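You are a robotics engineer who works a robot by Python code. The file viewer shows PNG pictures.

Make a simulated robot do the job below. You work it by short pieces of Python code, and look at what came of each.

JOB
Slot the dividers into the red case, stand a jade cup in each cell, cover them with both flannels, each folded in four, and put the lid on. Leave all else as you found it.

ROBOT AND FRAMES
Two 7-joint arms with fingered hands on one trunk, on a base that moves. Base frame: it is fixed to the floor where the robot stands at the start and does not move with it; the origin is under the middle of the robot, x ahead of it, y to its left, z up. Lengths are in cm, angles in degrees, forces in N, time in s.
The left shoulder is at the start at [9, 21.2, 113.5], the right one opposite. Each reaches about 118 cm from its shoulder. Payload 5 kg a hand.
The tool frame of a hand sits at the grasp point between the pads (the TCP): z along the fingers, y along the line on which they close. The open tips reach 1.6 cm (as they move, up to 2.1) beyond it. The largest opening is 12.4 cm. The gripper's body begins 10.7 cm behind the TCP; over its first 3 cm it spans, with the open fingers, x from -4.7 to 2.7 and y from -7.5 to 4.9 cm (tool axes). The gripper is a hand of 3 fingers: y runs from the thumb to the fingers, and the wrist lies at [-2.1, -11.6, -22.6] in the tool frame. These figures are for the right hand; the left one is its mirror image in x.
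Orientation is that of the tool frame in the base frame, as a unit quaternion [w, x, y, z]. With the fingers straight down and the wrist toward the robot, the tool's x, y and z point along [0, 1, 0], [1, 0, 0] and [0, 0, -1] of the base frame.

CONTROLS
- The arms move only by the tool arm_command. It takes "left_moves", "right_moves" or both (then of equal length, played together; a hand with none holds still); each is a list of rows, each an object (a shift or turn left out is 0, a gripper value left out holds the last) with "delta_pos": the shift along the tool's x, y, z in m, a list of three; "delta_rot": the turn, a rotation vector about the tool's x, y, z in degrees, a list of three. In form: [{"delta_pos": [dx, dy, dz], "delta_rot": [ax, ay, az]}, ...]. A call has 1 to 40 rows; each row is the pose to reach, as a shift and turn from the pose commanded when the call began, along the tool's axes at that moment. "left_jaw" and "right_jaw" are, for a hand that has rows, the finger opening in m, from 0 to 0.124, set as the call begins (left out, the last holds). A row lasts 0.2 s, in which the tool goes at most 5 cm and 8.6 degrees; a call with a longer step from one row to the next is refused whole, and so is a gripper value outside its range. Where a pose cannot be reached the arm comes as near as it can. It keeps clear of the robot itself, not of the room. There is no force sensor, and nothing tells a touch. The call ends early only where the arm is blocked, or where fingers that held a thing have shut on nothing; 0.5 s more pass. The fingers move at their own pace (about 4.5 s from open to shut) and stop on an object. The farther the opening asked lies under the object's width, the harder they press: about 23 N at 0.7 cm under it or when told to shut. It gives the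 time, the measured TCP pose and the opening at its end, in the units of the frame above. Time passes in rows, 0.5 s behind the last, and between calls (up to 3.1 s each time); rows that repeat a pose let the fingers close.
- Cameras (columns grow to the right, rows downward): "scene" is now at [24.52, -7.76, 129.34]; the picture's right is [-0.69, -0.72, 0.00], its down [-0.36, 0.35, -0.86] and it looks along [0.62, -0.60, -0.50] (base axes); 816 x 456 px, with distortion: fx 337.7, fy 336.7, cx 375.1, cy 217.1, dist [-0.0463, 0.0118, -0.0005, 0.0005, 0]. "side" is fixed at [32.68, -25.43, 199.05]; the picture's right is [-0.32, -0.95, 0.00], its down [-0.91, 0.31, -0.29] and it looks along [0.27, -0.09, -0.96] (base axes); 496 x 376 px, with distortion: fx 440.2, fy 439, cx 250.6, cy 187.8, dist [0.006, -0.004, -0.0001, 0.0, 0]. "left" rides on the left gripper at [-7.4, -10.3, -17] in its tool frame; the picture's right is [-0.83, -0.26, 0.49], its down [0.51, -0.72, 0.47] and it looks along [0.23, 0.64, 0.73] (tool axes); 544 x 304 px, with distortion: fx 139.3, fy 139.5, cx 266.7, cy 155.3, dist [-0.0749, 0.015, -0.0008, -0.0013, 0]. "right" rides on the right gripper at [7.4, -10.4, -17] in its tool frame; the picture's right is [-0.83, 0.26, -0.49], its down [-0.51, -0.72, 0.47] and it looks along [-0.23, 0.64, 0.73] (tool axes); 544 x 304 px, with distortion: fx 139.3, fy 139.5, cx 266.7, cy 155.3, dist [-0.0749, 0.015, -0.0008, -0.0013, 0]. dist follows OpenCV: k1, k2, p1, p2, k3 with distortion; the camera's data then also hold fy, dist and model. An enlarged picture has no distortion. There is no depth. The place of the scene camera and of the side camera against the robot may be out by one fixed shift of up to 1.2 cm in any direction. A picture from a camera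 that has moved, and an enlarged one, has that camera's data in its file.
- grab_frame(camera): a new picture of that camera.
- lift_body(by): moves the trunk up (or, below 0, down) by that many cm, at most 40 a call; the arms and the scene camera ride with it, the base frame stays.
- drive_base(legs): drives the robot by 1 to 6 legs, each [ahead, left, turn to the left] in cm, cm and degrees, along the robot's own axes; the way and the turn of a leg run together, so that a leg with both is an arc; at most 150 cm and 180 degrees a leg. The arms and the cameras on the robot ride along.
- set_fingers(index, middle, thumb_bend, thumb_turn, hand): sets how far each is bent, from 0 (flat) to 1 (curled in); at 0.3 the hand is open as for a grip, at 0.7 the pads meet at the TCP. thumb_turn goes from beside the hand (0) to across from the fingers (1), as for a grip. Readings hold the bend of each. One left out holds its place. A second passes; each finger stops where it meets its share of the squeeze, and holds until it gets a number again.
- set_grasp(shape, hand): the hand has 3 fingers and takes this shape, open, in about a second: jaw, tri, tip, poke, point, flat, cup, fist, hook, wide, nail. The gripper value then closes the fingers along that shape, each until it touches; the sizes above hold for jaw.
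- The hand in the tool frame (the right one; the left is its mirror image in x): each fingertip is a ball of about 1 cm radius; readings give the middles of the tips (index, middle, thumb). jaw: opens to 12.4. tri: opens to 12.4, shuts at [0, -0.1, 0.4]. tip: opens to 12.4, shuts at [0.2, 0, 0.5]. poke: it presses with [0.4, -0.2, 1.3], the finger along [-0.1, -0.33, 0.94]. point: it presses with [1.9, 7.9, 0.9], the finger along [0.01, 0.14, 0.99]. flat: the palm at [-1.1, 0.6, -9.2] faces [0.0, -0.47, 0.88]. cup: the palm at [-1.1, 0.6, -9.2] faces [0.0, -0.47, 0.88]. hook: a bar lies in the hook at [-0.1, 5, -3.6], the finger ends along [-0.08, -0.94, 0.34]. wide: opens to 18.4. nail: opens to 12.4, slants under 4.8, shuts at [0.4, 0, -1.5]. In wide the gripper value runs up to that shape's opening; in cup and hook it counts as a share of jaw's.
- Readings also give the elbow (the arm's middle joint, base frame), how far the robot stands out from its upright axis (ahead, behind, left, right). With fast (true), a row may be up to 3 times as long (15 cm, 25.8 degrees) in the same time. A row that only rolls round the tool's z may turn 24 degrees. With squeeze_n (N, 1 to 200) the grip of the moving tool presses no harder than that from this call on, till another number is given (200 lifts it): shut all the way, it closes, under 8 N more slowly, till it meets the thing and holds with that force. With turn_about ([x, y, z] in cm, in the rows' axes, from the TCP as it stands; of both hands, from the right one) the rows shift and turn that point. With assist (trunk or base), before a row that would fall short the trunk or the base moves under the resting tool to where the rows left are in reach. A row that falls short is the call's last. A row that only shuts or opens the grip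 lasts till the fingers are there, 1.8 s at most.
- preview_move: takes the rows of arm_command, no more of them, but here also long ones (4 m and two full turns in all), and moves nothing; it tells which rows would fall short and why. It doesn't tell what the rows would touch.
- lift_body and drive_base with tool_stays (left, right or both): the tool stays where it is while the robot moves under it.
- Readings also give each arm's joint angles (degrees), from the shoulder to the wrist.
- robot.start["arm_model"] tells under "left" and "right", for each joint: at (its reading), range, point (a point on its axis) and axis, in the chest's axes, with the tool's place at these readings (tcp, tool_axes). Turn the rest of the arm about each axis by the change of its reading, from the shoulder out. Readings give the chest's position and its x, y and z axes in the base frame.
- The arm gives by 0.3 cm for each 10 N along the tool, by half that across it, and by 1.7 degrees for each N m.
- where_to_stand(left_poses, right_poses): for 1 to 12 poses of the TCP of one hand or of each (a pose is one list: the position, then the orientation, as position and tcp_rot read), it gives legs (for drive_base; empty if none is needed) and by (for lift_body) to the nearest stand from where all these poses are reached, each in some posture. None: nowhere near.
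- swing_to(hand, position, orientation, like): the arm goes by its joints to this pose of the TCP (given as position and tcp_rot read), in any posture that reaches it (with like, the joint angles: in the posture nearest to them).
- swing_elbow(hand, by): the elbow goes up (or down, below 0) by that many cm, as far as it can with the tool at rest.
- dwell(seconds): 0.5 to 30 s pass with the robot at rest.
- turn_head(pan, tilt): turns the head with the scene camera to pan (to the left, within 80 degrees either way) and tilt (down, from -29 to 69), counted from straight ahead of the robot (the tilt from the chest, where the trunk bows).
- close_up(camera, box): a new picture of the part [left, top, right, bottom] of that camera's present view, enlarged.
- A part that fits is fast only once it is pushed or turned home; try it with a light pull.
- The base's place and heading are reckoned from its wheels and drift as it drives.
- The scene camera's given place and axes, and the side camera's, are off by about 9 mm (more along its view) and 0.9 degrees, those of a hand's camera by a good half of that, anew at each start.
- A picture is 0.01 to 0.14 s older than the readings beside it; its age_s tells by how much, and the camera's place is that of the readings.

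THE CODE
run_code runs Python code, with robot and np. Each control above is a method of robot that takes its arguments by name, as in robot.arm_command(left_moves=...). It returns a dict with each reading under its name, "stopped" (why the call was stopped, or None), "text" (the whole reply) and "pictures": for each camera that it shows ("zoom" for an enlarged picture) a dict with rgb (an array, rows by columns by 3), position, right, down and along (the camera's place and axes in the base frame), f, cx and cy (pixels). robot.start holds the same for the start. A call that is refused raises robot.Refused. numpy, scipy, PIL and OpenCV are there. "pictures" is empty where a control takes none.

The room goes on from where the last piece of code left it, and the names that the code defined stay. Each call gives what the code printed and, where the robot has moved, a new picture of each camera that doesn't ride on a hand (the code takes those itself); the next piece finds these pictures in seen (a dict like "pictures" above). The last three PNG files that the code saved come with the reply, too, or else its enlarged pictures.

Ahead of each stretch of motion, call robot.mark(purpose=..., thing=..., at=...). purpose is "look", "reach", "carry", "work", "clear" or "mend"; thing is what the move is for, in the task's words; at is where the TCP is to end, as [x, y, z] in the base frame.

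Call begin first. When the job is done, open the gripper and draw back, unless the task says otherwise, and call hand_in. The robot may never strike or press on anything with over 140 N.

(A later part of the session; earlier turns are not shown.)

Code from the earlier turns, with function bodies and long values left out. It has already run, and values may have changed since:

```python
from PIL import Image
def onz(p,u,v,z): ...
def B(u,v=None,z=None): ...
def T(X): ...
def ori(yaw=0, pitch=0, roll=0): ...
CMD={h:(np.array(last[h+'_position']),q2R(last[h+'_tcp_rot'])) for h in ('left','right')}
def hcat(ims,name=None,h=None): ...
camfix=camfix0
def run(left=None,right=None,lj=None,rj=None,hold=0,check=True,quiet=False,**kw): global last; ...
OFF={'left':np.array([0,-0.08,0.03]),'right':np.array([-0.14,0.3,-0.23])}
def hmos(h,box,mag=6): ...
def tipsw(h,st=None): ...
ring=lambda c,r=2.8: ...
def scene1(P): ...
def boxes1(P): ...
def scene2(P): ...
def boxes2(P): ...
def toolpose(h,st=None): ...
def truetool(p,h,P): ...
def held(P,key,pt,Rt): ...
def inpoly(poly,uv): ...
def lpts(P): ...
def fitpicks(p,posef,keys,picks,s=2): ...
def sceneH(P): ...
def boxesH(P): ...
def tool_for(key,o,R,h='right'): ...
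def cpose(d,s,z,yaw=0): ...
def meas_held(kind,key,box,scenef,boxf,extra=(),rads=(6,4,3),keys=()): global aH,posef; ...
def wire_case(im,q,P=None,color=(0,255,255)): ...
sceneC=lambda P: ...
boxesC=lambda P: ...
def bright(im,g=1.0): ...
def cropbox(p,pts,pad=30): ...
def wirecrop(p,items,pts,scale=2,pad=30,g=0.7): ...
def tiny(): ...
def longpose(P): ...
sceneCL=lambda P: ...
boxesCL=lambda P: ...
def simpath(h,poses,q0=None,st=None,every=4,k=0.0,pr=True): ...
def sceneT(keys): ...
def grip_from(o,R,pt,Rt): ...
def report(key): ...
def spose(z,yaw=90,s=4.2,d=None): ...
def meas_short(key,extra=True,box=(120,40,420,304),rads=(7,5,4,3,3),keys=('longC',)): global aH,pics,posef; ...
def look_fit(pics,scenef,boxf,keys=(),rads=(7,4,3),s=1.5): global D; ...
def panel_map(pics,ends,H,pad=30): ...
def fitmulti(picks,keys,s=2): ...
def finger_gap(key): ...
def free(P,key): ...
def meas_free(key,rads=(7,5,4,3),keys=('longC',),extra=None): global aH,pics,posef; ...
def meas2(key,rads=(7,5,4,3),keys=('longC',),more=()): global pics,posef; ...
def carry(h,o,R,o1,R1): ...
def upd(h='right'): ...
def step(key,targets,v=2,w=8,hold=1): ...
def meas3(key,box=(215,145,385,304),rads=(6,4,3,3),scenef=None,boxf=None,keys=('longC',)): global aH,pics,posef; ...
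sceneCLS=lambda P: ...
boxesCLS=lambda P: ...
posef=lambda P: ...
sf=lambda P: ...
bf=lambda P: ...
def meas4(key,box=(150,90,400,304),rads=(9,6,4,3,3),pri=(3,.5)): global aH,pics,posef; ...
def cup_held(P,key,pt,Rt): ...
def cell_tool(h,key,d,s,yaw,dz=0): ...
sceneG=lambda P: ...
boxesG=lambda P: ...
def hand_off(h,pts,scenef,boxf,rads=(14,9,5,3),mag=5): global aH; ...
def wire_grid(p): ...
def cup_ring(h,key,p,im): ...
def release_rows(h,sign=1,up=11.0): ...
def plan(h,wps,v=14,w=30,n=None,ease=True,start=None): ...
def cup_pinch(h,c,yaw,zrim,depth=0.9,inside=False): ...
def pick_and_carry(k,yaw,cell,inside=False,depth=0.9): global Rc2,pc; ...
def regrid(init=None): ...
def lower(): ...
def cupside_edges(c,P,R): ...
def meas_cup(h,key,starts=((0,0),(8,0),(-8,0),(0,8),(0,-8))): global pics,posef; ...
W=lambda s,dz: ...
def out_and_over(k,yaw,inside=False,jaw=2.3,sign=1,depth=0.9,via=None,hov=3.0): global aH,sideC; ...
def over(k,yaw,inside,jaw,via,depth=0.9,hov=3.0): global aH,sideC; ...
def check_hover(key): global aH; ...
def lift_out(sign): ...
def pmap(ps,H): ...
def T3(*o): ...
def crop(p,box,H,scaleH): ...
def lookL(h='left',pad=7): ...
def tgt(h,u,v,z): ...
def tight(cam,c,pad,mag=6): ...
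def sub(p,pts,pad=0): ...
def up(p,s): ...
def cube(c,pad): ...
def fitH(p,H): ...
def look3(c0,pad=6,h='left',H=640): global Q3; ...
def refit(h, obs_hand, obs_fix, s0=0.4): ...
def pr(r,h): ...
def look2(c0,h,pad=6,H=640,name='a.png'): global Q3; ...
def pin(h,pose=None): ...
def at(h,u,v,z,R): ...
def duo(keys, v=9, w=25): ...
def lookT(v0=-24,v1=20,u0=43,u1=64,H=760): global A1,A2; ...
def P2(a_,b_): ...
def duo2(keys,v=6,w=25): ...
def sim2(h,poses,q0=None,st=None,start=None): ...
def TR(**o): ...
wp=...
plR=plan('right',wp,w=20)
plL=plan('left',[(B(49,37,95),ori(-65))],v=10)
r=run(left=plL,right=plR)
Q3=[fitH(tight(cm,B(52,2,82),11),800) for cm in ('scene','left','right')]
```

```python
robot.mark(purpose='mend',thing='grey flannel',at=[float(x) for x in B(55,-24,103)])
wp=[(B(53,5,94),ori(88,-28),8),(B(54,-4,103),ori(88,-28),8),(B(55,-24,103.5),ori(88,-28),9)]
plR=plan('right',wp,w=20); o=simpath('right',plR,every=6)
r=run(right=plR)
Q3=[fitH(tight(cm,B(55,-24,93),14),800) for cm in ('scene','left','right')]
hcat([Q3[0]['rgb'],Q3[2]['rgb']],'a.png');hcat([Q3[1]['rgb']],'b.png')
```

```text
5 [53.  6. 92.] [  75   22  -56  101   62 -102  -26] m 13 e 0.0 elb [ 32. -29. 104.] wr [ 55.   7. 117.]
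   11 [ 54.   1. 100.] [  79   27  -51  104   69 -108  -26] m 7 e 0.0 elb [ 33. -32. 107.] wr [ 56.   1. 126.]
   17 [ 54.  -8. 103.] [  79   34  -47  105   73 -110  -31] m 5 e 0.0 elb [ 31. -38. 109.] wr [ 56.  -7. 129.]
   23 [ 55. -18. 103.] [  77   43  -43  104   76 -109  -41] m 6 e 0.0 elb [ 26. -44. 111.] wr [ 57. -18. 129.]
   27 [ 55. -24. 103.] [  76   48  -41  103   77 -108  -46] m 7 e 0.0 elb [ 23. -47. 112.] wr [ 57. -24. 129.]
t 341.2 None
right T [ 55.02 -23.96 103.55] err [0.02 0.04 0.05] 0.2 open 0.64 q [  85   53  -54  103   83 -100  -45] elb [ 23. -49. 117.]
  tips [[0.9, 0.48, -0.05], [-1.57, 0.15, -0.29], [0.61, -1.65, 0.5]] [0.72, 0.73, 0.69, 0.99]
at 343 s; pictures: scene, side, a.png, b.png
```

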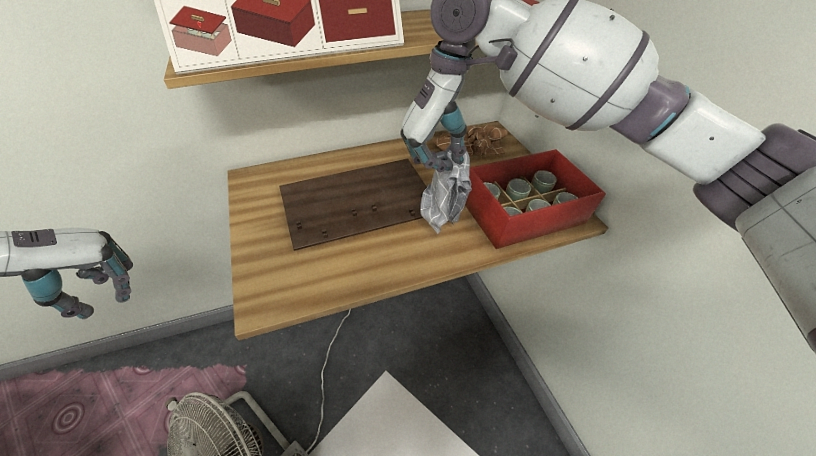

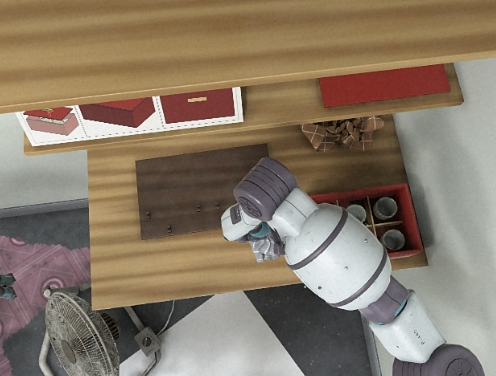

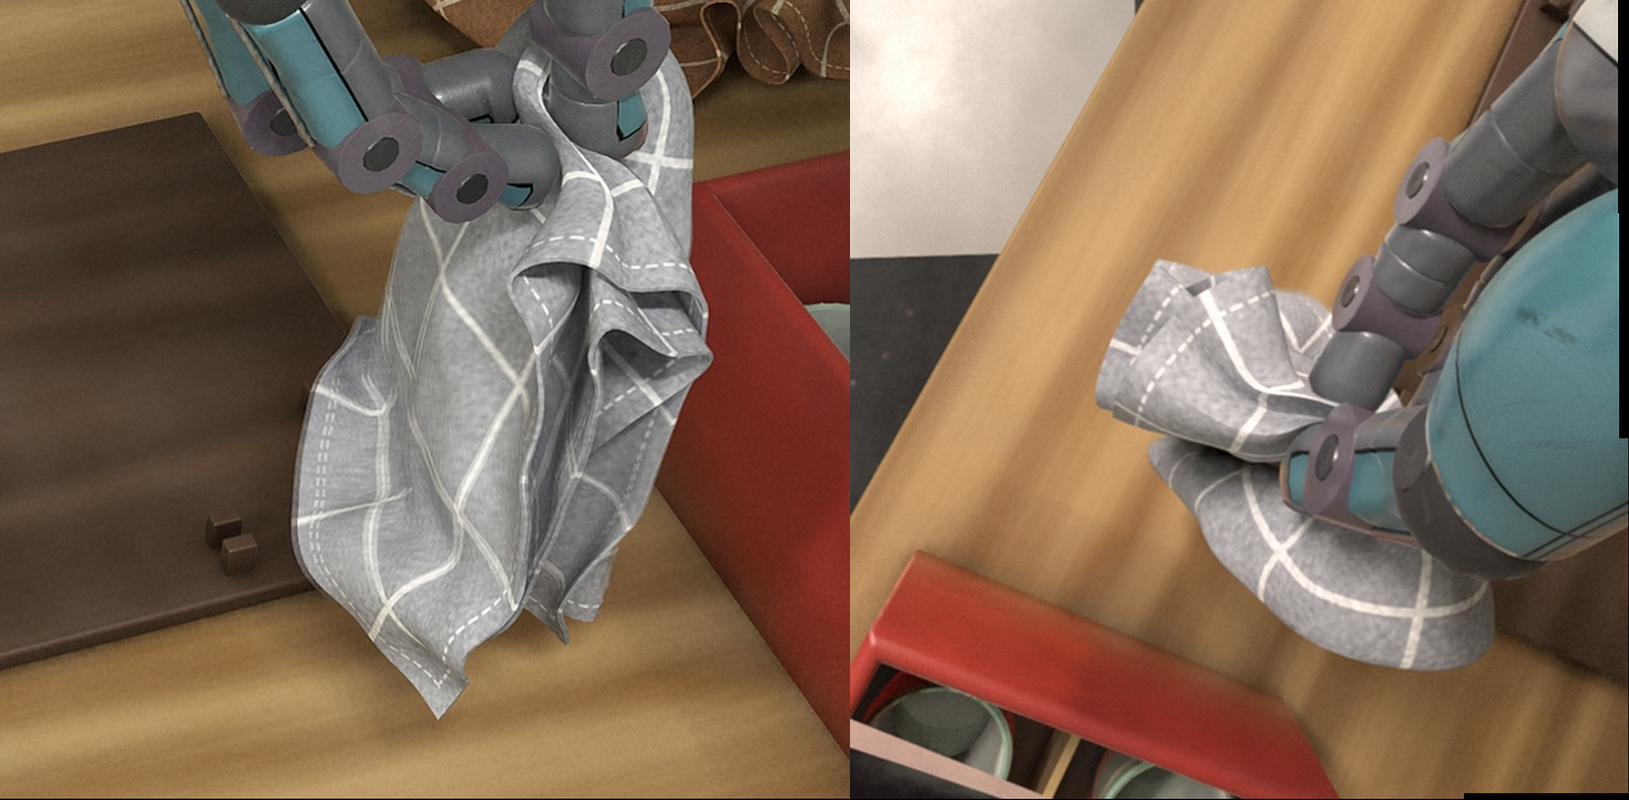

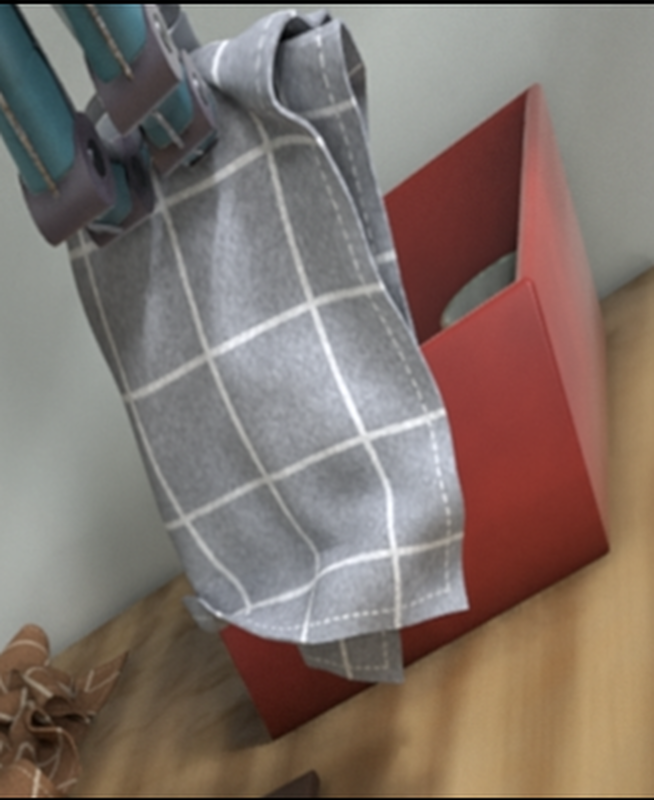

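```python
wp=[(B(55,-30,110),ori(88,-18),10),(B(55,-42,111.5),ori(88,-10),10),(B(55,-43,107.5),ori(88,-10),6)]
plR=plan('right',wp,w=20); o=simpath('right',plR,every=4)
r=run(right=plR)
Q3=[fitH(tight(cm,B(55,-42,96),14),760) for cm in ('scene','left')]
hcat([Q3[0]['rgb'],Q3[1]['rgb']],'a.png')
```

```text
3 [ 55. -27. 108.] [  86   56  -50  100   91 -100  -49] m 15 e 0.0 elb [ 21. -51. 119.] wr [ 57. -30. 133.]
   7 [ 55. -34. 111.] [  85   61  -46   94   98 -100  -58] m 15 e 0.0 elb [ 18. -54. 120.] wr [ 57. -40. 136.]
   11 [ 55. -42. 111.] [  84   65  -43   86  103 -102  -68] m 13 e 0.0 elb [ 15. -55. 121.] wr [ 57. -49. 136.]
   15 [ 55. -43. 108.] [ 81  66 -44  85 102 -99 -71] m 16 e 0.0 elb [ 14. -55. 120.] wr [ 57. -51. 132.]
   16 [ 55. -43. 107.] [ 81  66 -44  85 102 -98 -71] m 17 e 0.0 elb [ 14. -55. 120.] wr [ 57. -51. 132.]
t 346.2 None
right T [ 55.04 -42.97 107.48] err [ 0.04  0.03 -0.02] 0.2 open 0.62 q [ 81  66 -44  85 102 -98 -71] elb [ 14. -55. 120.]
  tips [[0.9, 0.48, -0.05], [-1.57, 0.15, -0.29], [0.61, -1.65, 0.5]] [0.72, 0.73, 0.69, 0.99]
at 346 s; pictures: scene, side, a.png
```

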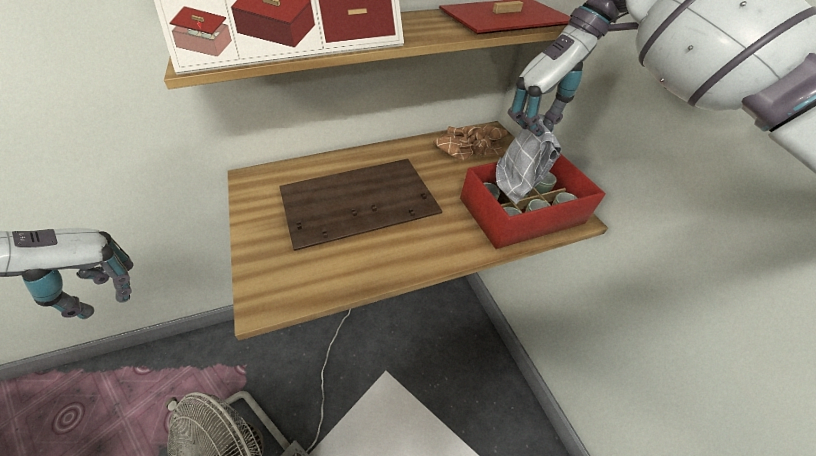

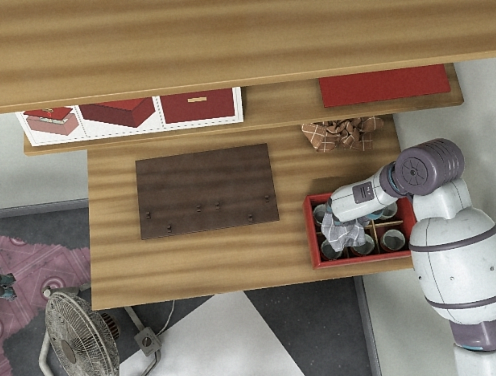

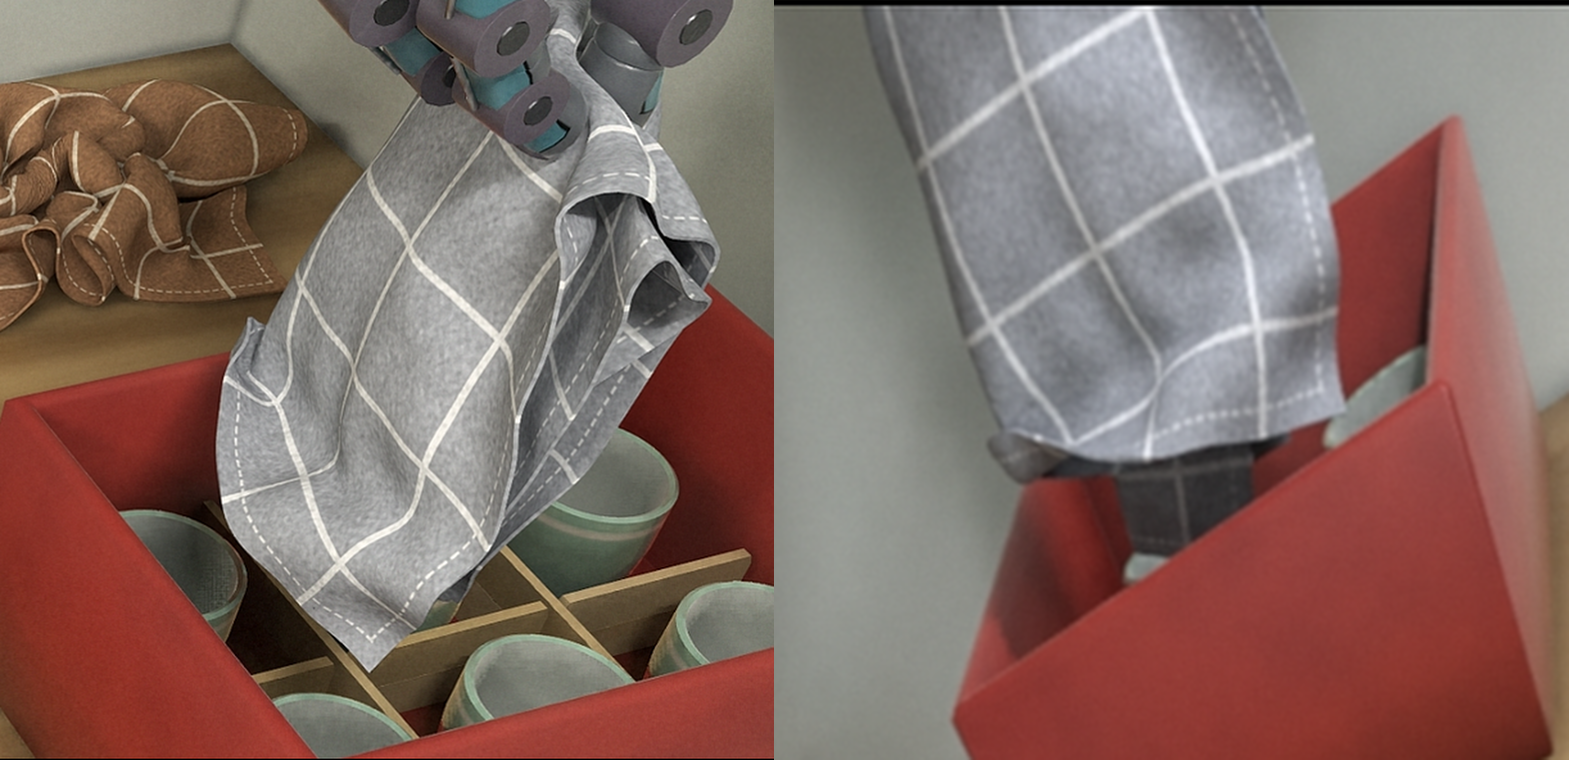

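```python
wp=[(B(55,-43.5,104.3),ori(88,-10),5),(B(54.5,-36,102),ori(88,-10),7),(B(54,-29,95),ori(88,-12),7),(B(53.5,-25,87.5),ori(88,-18),7),(B(53.3,-20,85.6),ori(88,-24),7),(B(53,-6,85),ori(88,-28),7)]
plR=plan('right',wp,w=20); o=simpath('right',plR,every=6)
r=run(right=plR)
Q3=[fitH(tight(cm,B(53,-13,82),12),800) for cm in ('scene','left','right')]
Image.fromarray(Q3[0]['rgb']).save('a.png');hcat([Q3[2]['rgb']],'b.png',800)
```

```text
5 [ 55. -43. 104.] [ 78  66 -45  86 102 -95 -72] m 20 e 0.0 elb [ 14. -55. 119.] wr [ 57. -50. 128.]
   11 [ 54. -34. 101.] [ 75  64 -46  94  99 -90 -64] m 25 e 0.0 elb [ 15. -55. 118.] wr [ 56. -41. 125.]
   17 [ 54. -29.  94.] [ 72  60 -50  98  93 -84 -59] m 31 e 0.0 elb [ 16. -53. 115.] wr [ 56. -35. 119.]
   23 [ 53. -25.  87.] [ 70  56 -55 100  83 -82 -54] m 33 e 0.0 elb [ 17. -51. 112.] wr [ 55. -29. 112.]
   29 [ 53. -17.  85.] [ 72  48 -60 102  73 -85 -43] m 30 e 0.0 elb [ 22. -47. 109.] wr [ 55. -18. 111.]
   35 [53. -8. 85.] [ 74  40 -63 103  68 -88 -35] m 27 e 0.0 elb [ 26. -42. 107.] wr [ 55.  -8. 110.]
   38 [53. -6. 85.] [ 75  38 -64 102  67 -89 -33] m 26 e 0.0 elb [ 27. -40. 107.] wr [ 55.  -6. 110.]
t 354.5 None
right T [53.04 -6.   85.11] err [ 0.04 -0.    0.11] 0.1 open 0.62 q [ 74  38 -63 102  67 -90 -33] elb [ 27. -40. 106.]
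  tips [[0.9, 0.48, -0.05], [-1.57, 0.15, -0.29], [0.61, -1.65, 0.5]] [0.72, 0.73, 0.7, 0.99]
at 355 s; pictures: scene, side, a.png, b.png
```

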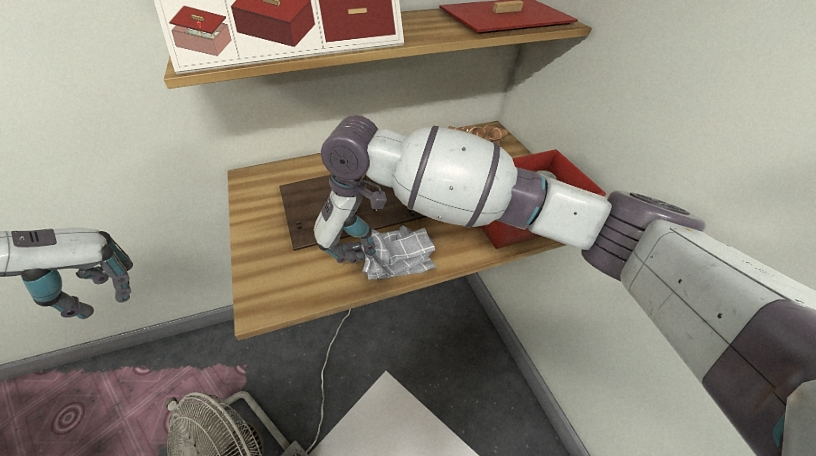

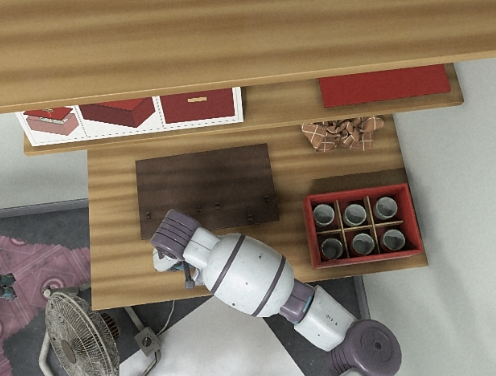

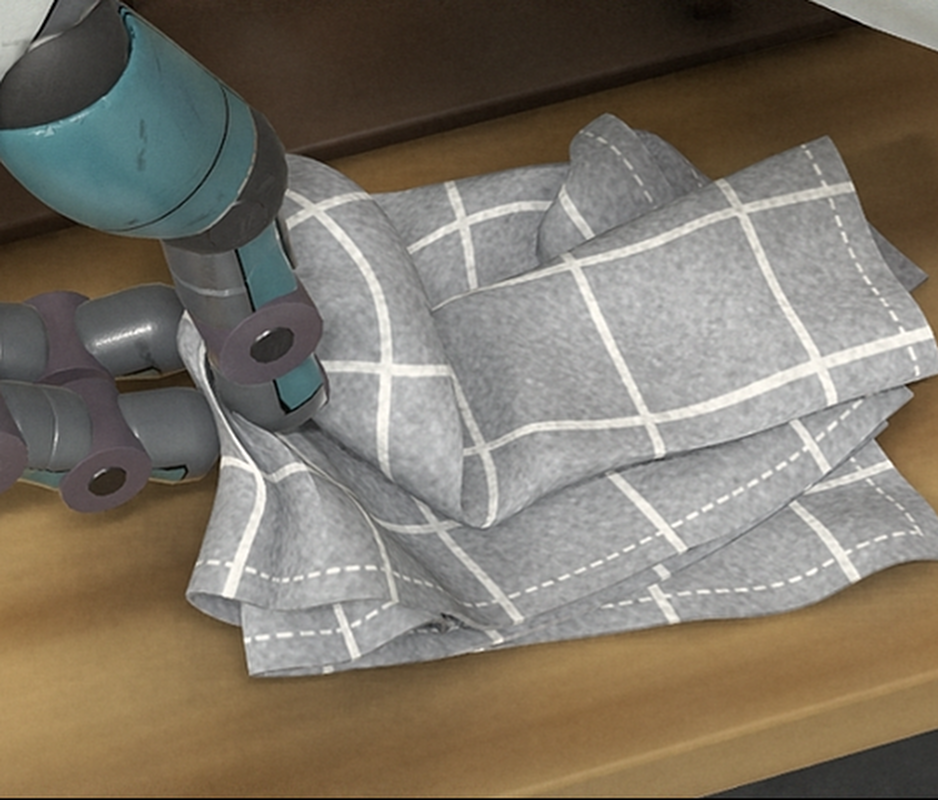

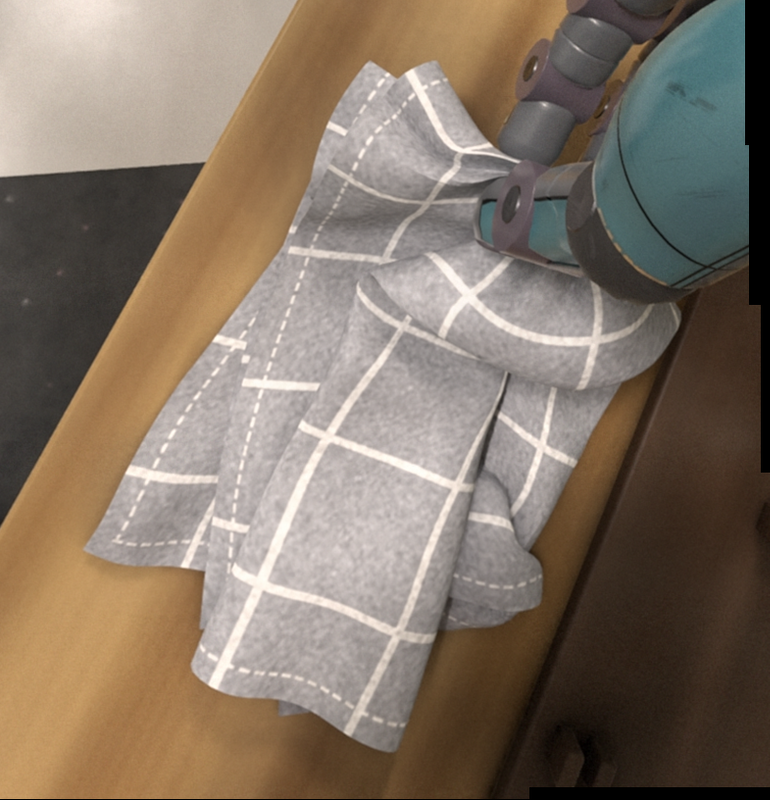

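```python
robot.mark(purpose='clear',thing='grey flannel',at=[float(x) for x in B(54,-2,88)])
R0=CMD['right'][1]
r=run(right=plan('right',[(B(53,-5.5,83.6),ori(88,-25),4)]))
r=robot.set_fingers(index=0.55,middle=0.55,hand='right'); last=r; pr(r,'right')
r=run(right=plan('right',[(B(53.6,-2.5,84.2),ori(88,-15),4),(B(54,-2,88.5),ori(88,0),6)],w=20))
Q3=[fitH(tight(cm,B(53,-13,82),12),800) for cm in ('scene','left','right')]
Image.fromarray(Q3[0]['rgb']).save('a.png');hcat([Q3[2]['rgb']],'b.png',800)
```

```text
t 355.7 None
right T [53.12 -5.46 83.63] err [0.12 0.04 0.03] 0.0 open 0.62 q [ 73  38 -63 102  68 -86 -34] elb [ 26. -40. 106.]
  tips [[0.9, 0.48, -0.05], [-1.57, 0.15, -0.29], [0.61, -1.65, 0.5]] [0.72, 0.73, 0.7, 0.99]
356.9 [53.13 -5.46 83.67] 2.18 [0.55, 0.56, 0.73, 1.0] [[0.76, 3.15, 0.49], [-1.49, 3.2, 0.56], [0.41, -0.4, 0.14]]
t 359.4 None
right T [54.05 -1.98 88.56] err [0.05 0.02 0.06] 0.1 open 2.18 q [ 67  41 -51 102  84 -74 -44] elb [ 23. -42. 104.]
  tips [[0.76, 3.15, 0.49], [-1.52, 3.37, 0.47], [0.38, -0.45, 0.21]] [0.55, 0.55, 0.73, 1.0]
at 359 s; pictures: scene, side, a.png, b.png
```

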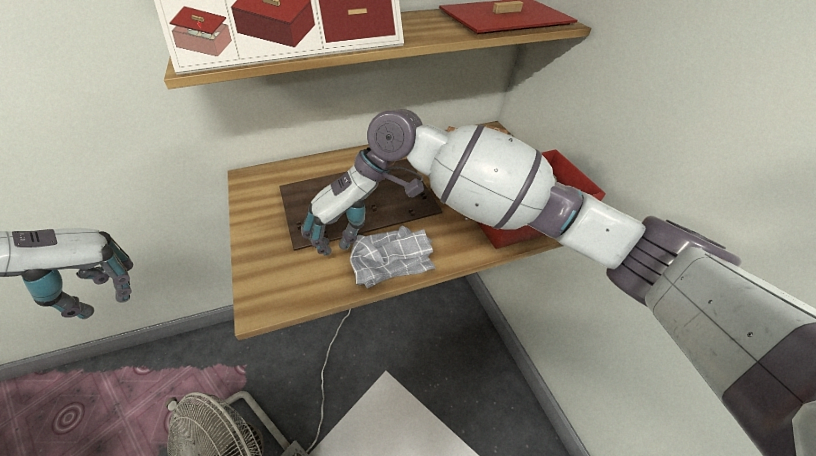

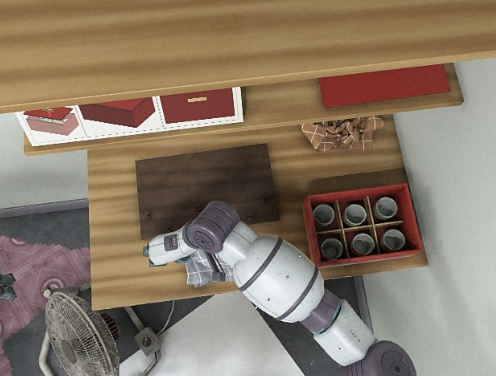

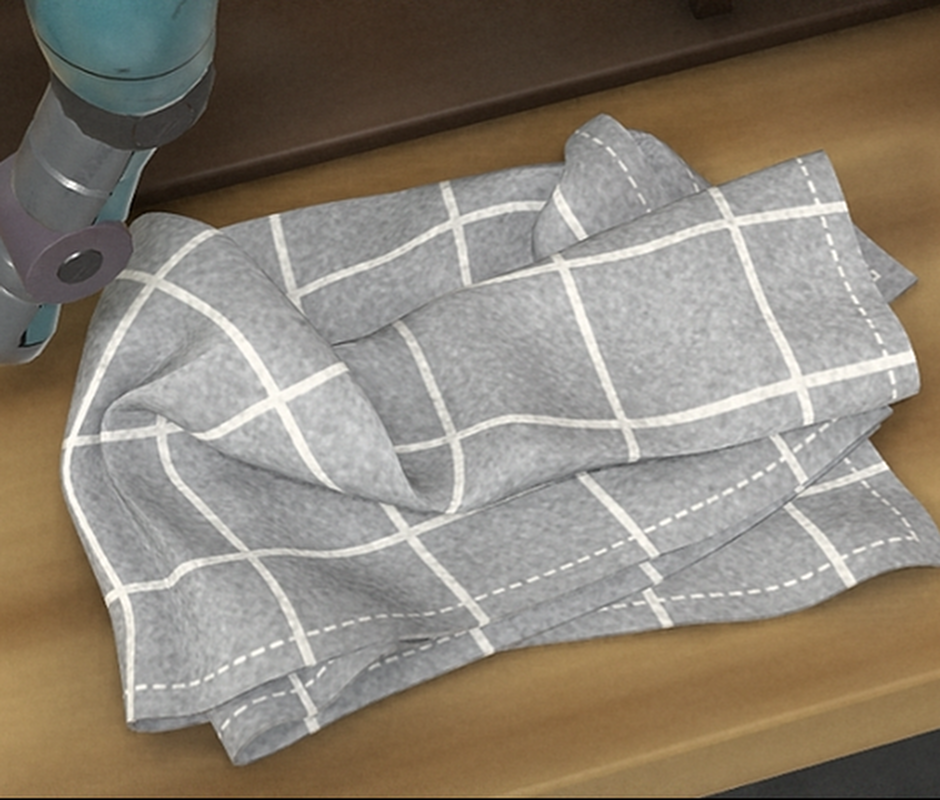

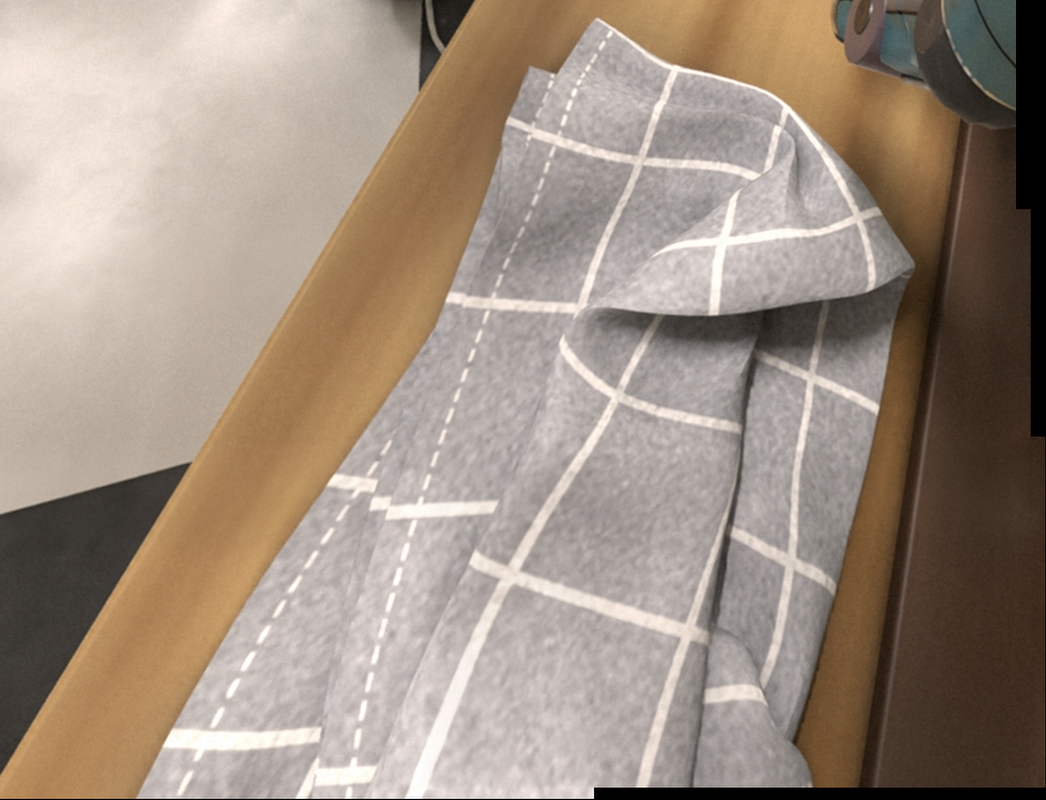

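```python
print('edge l7',TR(s=(452,512),r=(563,343)))
print('x l7',TR(s=(454,437),r=(617,398)))
print('edge l8',TR(s=(635,459),r=(474,560)))
print('x l8',TR(s=(626,425),r=(511,577)))
print('fold l8',TR(s=(560,262),r=(693,634)))
print('top x7',TR(s=(408,535),r=(582,308)))
print('near e7',TR(s=(488,622),r=(464,301)))
print('near e8',TR(s=(656,555),r=(388,513)))
print('top x6',TR(s=(251,554),r=(641,162)))
print('shoulder',TR(s=(277,400),r=(724,241)),TR(s=(155,281),r=(860,218)))
print('bot far',TR(s=(455,220),r=(792,564)))
print('fold near',TR(s=(130,720),r=(599,19)))
for n,(x,y,z) in dict(wingtail=(918,385,82),wingfar=(822,150,82),botnear=(938,565,80.6),topcorner=(890,410,81.2)).items(): print(n,T(onz(camfix(Q3[0]),x,y,z)).round(1))
```

```text
edge l7 (array([ 50. , -11. ,  81.9]), [0.06, 0.06])
x l7 (array([ 51.7, -11.7,  82. ]), [0.08, 0.08])
edge l8 (array([ 49.9, -15. ,  82.2]), [0.03, 0.03])
x l8 (array([ 50.8, -15.1,  82.3]), [0.02, 0.02])
fold l8 (array([ 54.8, -15.2,  83. ]), [0.05, 0.05])
top x7 (array([ 50.3, -10.1,  81.1]), [0.06, 0.06])
near e7 (array([ 47.4, -10.8,  81.6]), [0.03, 0.03])
near e8 (array([ 48. , -14.8,  81.5]), [0.01, 0.01])
top x6 (array([50.1, -6.6, 82.2]), [0.09, 0.09])
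shoulder (array([52.5, -7.9, 83.8]), [0.1, 0.1]) (array([55.9, -6.3, 84.4]), [0.12, 0.12])
bot far (array([ 57.2, -13.6,  82.2]), [0.1, 0.1])
fold near (array([47.4, -3.2, 81.6]), [0.1, 0.1])
wingtail [ 50.1 -21.7  82. ]
wingfar [ 56.9 -22.4  82. ]
botnear [ 46.5 -20.7  80.6]
topcorner [ 50.1 -21.2  81.2]
at 359 s; pictures: none, as the robot has not moved
```

```python
robot.mark(purpose='mend',thing='grey flannel',at=[float(x) for x in B(54,-14,82.7)])
OFF['right']=np.array([-0.35,0.35,-0.3])
def stroke_pose(w,yaw,th=(48.3,-12.6),zt=80.7,zf=81.45):
    sep=w+2.0; pit=np.degrees(np.arcsin((zf-zt)/sep)); R=ori(yaw,pit)
    c=B(th[0],th[1],zt+1.35)   # thumb centre
    return (c-R@np.array([0,-sep/2,0.38])-OFF['right'],R)
p1,R1=stroke_pose(1.7,-15)
wp=[(B(52.5,-9,88.5),ori(35,4)),(p1+[0,0,3.2],R1,8),(p1+[0,0,0.8],R1,4),(p1,R1,2)]
plR=plan('right',wp,w=38); o=simpath('right',plR,every=6)
r=run(right=plR,rj=1.7)
print(T(tipsw('right')))
look2(B(52,-14,82),'right',8)
```

```text
5 [53. -7. 88.] [ 57  51 -46 115  65 -61  -8] m 29 e 0.0 elb [ 15. -48. 105.] wr [ 47. -18. 111.]
   11 [ 51. -12.  88.] [ 43  51 -38 128  24 -70  44] m 16 e 0.0 elb [  8. -49. 101.] wr [ 37. -16. 109.]
   17 [ 50. -13.  84.] [ 36  43 -38 128   0 -84  63] m 16 e 0.0 elb [  6. -44.  95.] wr [ 34. -11. 104.]
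   21 [ 50. -13.  83.] [ 35  43 -38 127  -1 -82  64] m 17 e 0.0 elb [  6. -44.  95.] wr [ 34. -11. 103.]
t 363.9 None
right T [ 50.46 -13.36  83.23] err [ 0.07 -0.04  0.13] 0.2 open 1.68 q [ 35  43 -38 127  -1 -82  63] elb [  5. -44.  94.]
  tips [[0.79, 1.78, 0.51], [-1.5, 1.9, 0.45], [-0.08, -1.92, 0.37]] [0.64, 0.64, 0.64, 1.0]
[[ 52.03 -12.81  82.79]
 [ 51.54 -15.05  82.87]
 [ 48.28 -12.7   82.18]]
at 364 s; pictures: scene, side, a.png
```

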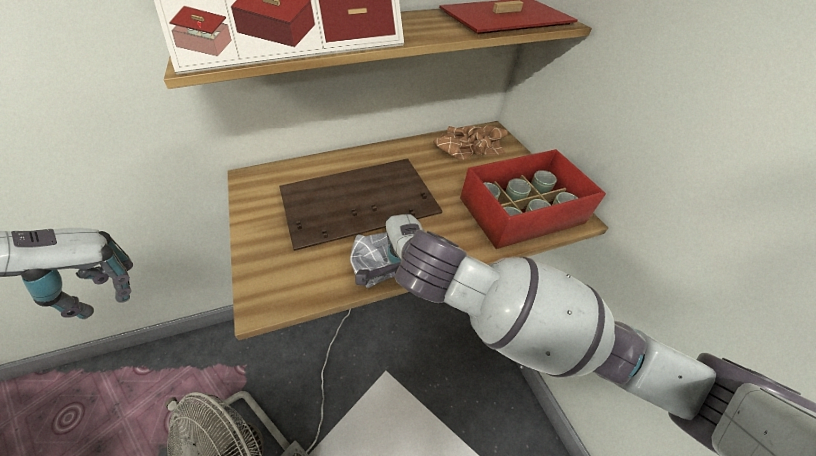

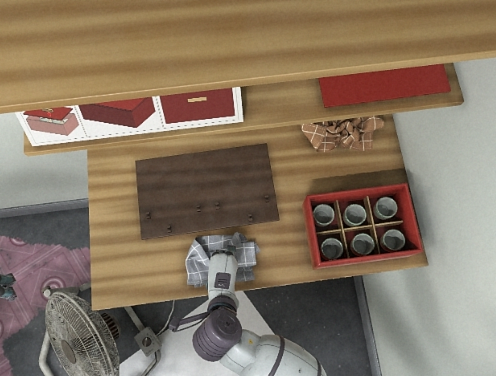

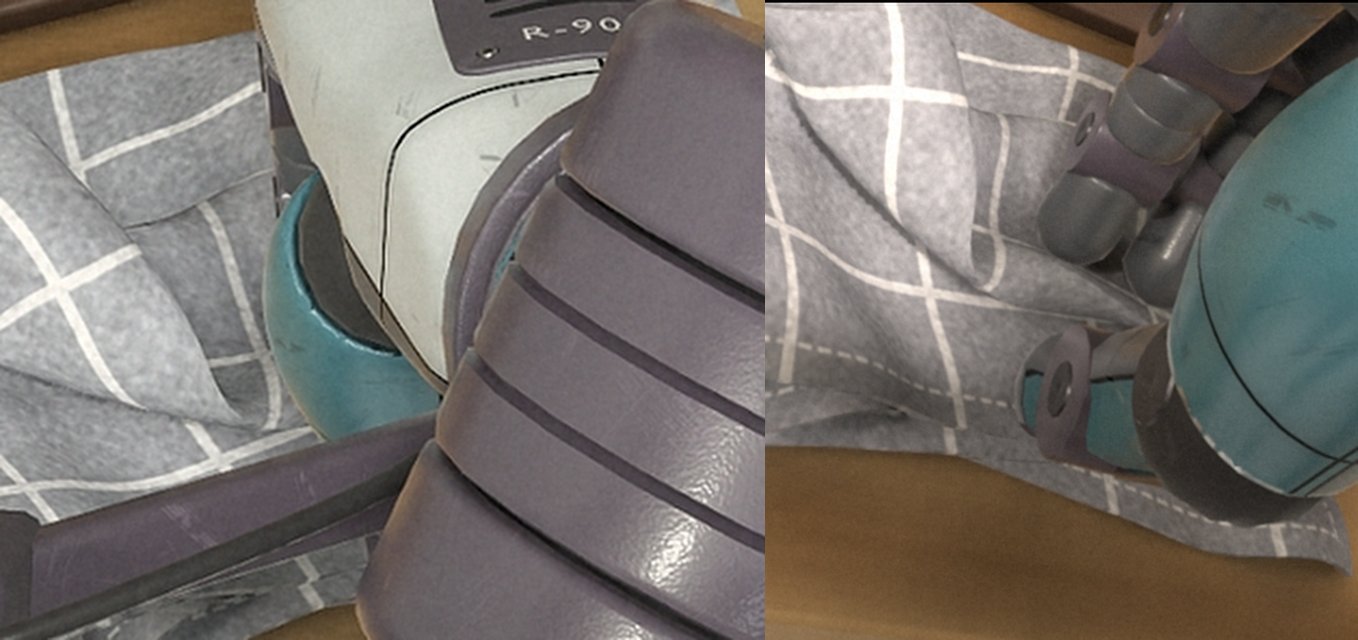

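```python
look3(B(52,-13,82),10,'right')
print(T(CMD['right'][0]), last['right_opening'], [T(x) for x in tipsw('right')])
```

```text
[ 50.39 -13.32  83.1 ] 1.68 [array([ 52.03, -12.81,  82.79]), array([ 51.54, -15.05,  82.87]), array([ 48.28, -12.7 ,  82.18])]
at 364 s; pictures: a.png, b.png
```

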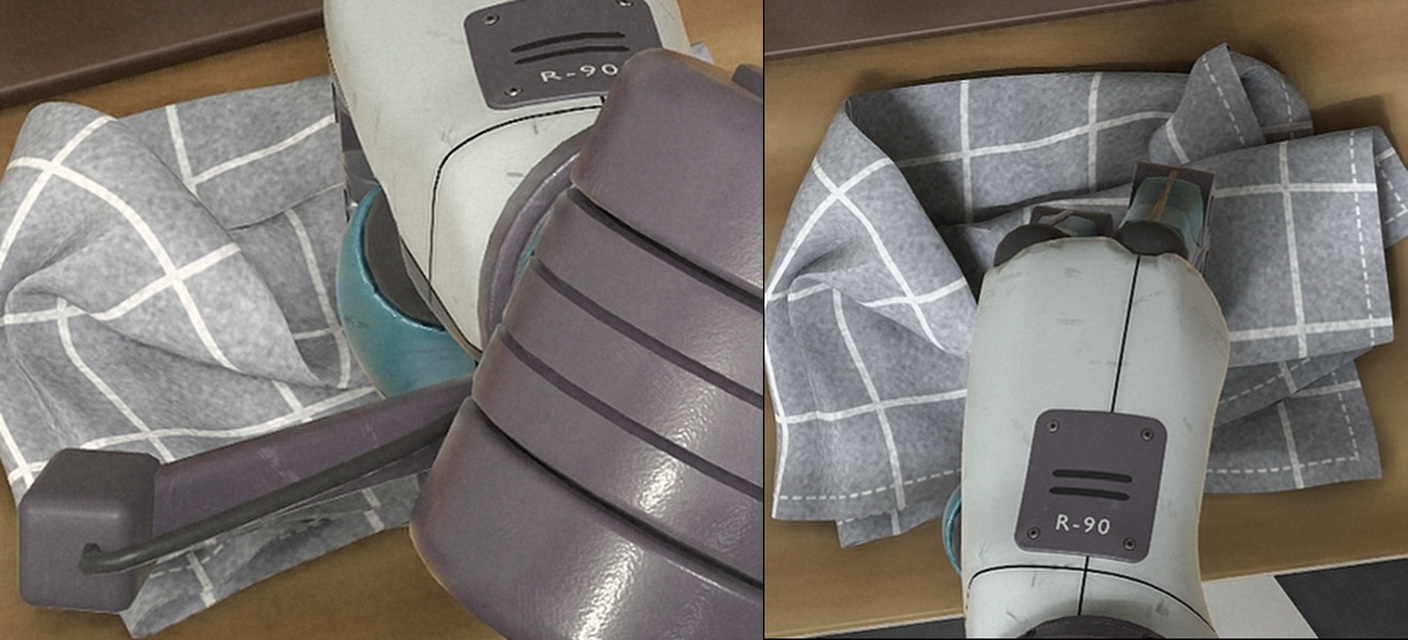

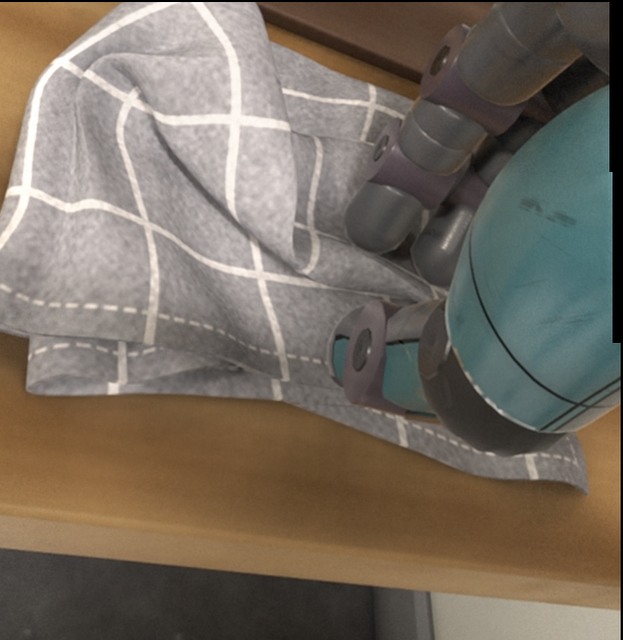

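```python
robot.mark(purpose='mend',thing='grey flannel: stroke the turned-over edge flat',at=list(stroke_pose(6,-15)[0]))
ws=np.linspace(1.7,6,9)[1:]
pl=[stroke_pose(w,-15) for w in ws]
pl=[(p+np.array([0,0,-0.08]),R) for p,R in pl]
r=run(right=pl,rj=6)
print([T(x) for x in tipsw('right')])
look3(B(52,-13,82),10,'right')
```

```text
t 366.0 None
right T [ 52.56 -13.82  83.09] err [0.04 0.07 0.07] 0.1 open 3.12 q [ 39  42 -37 123   8 -85  60] elb [  8. -43.  95.]
  tips [[0.84, 2.14, 0.3], [-1.48, 2.28, 0.38], [0.1, -2.47, 0.35]] [0.64, 0.61, 0.59, 1.0]
[array([ 54.45, -13.3 ,  82.69]), array([ 53.99, -15.58,  82.63]), array([ 49.83, -12.83,  82.21])]
at 366 s; pictures: scene, side, a.png, b.png
```

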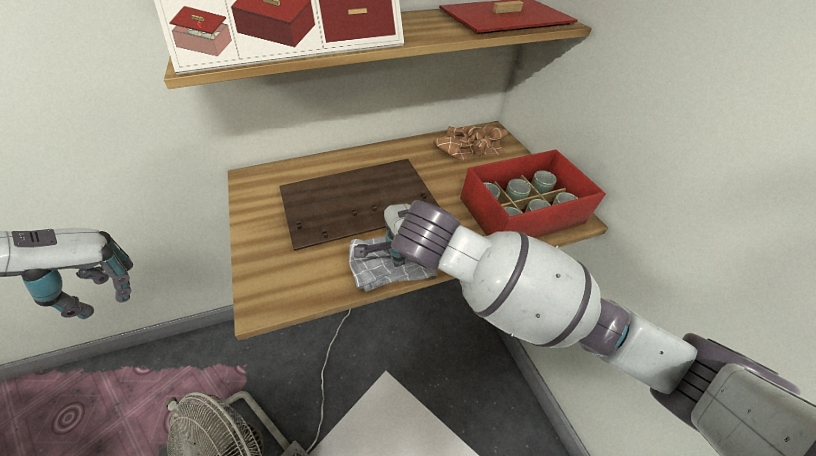

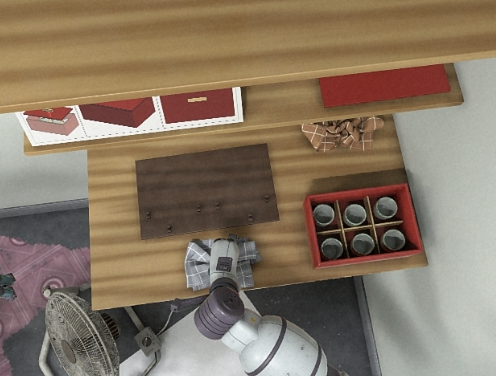

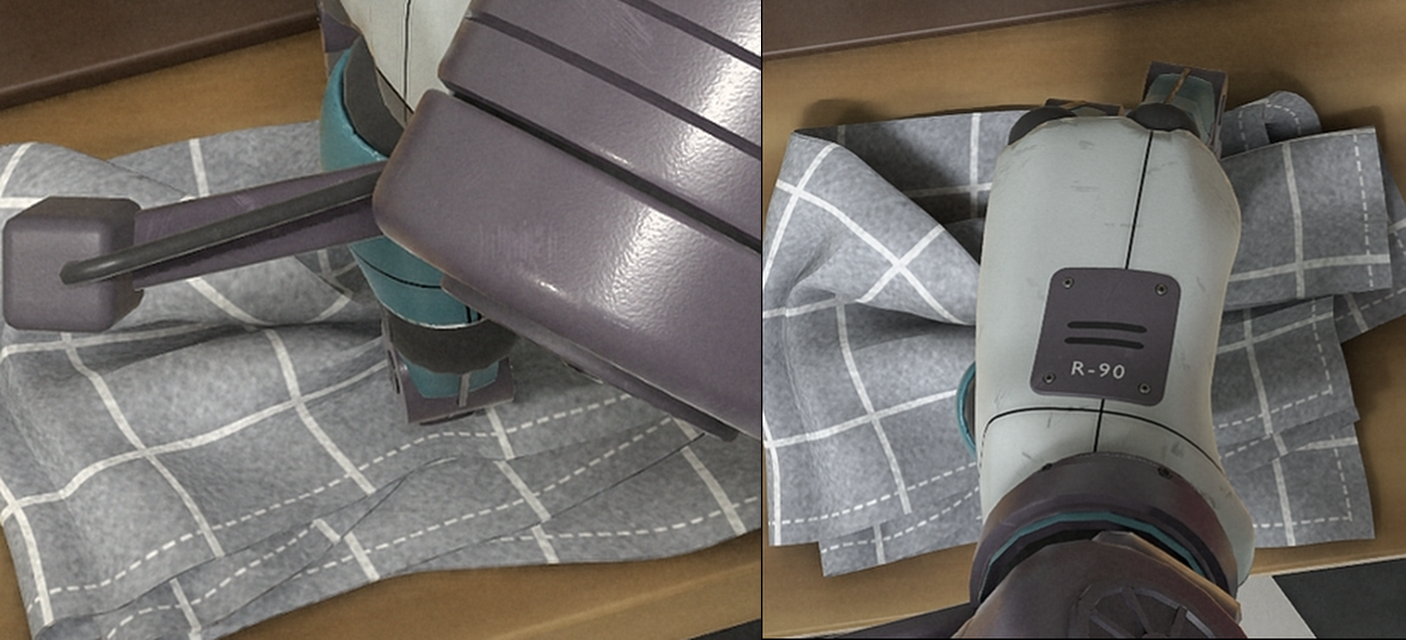

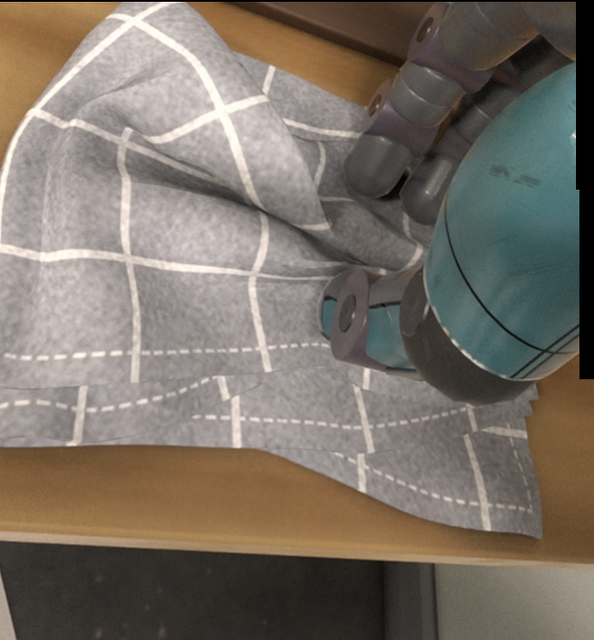

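```python
lookT(-32,4,42,66)
```

```text
at 366 s; pictures: a.png, b.png
```

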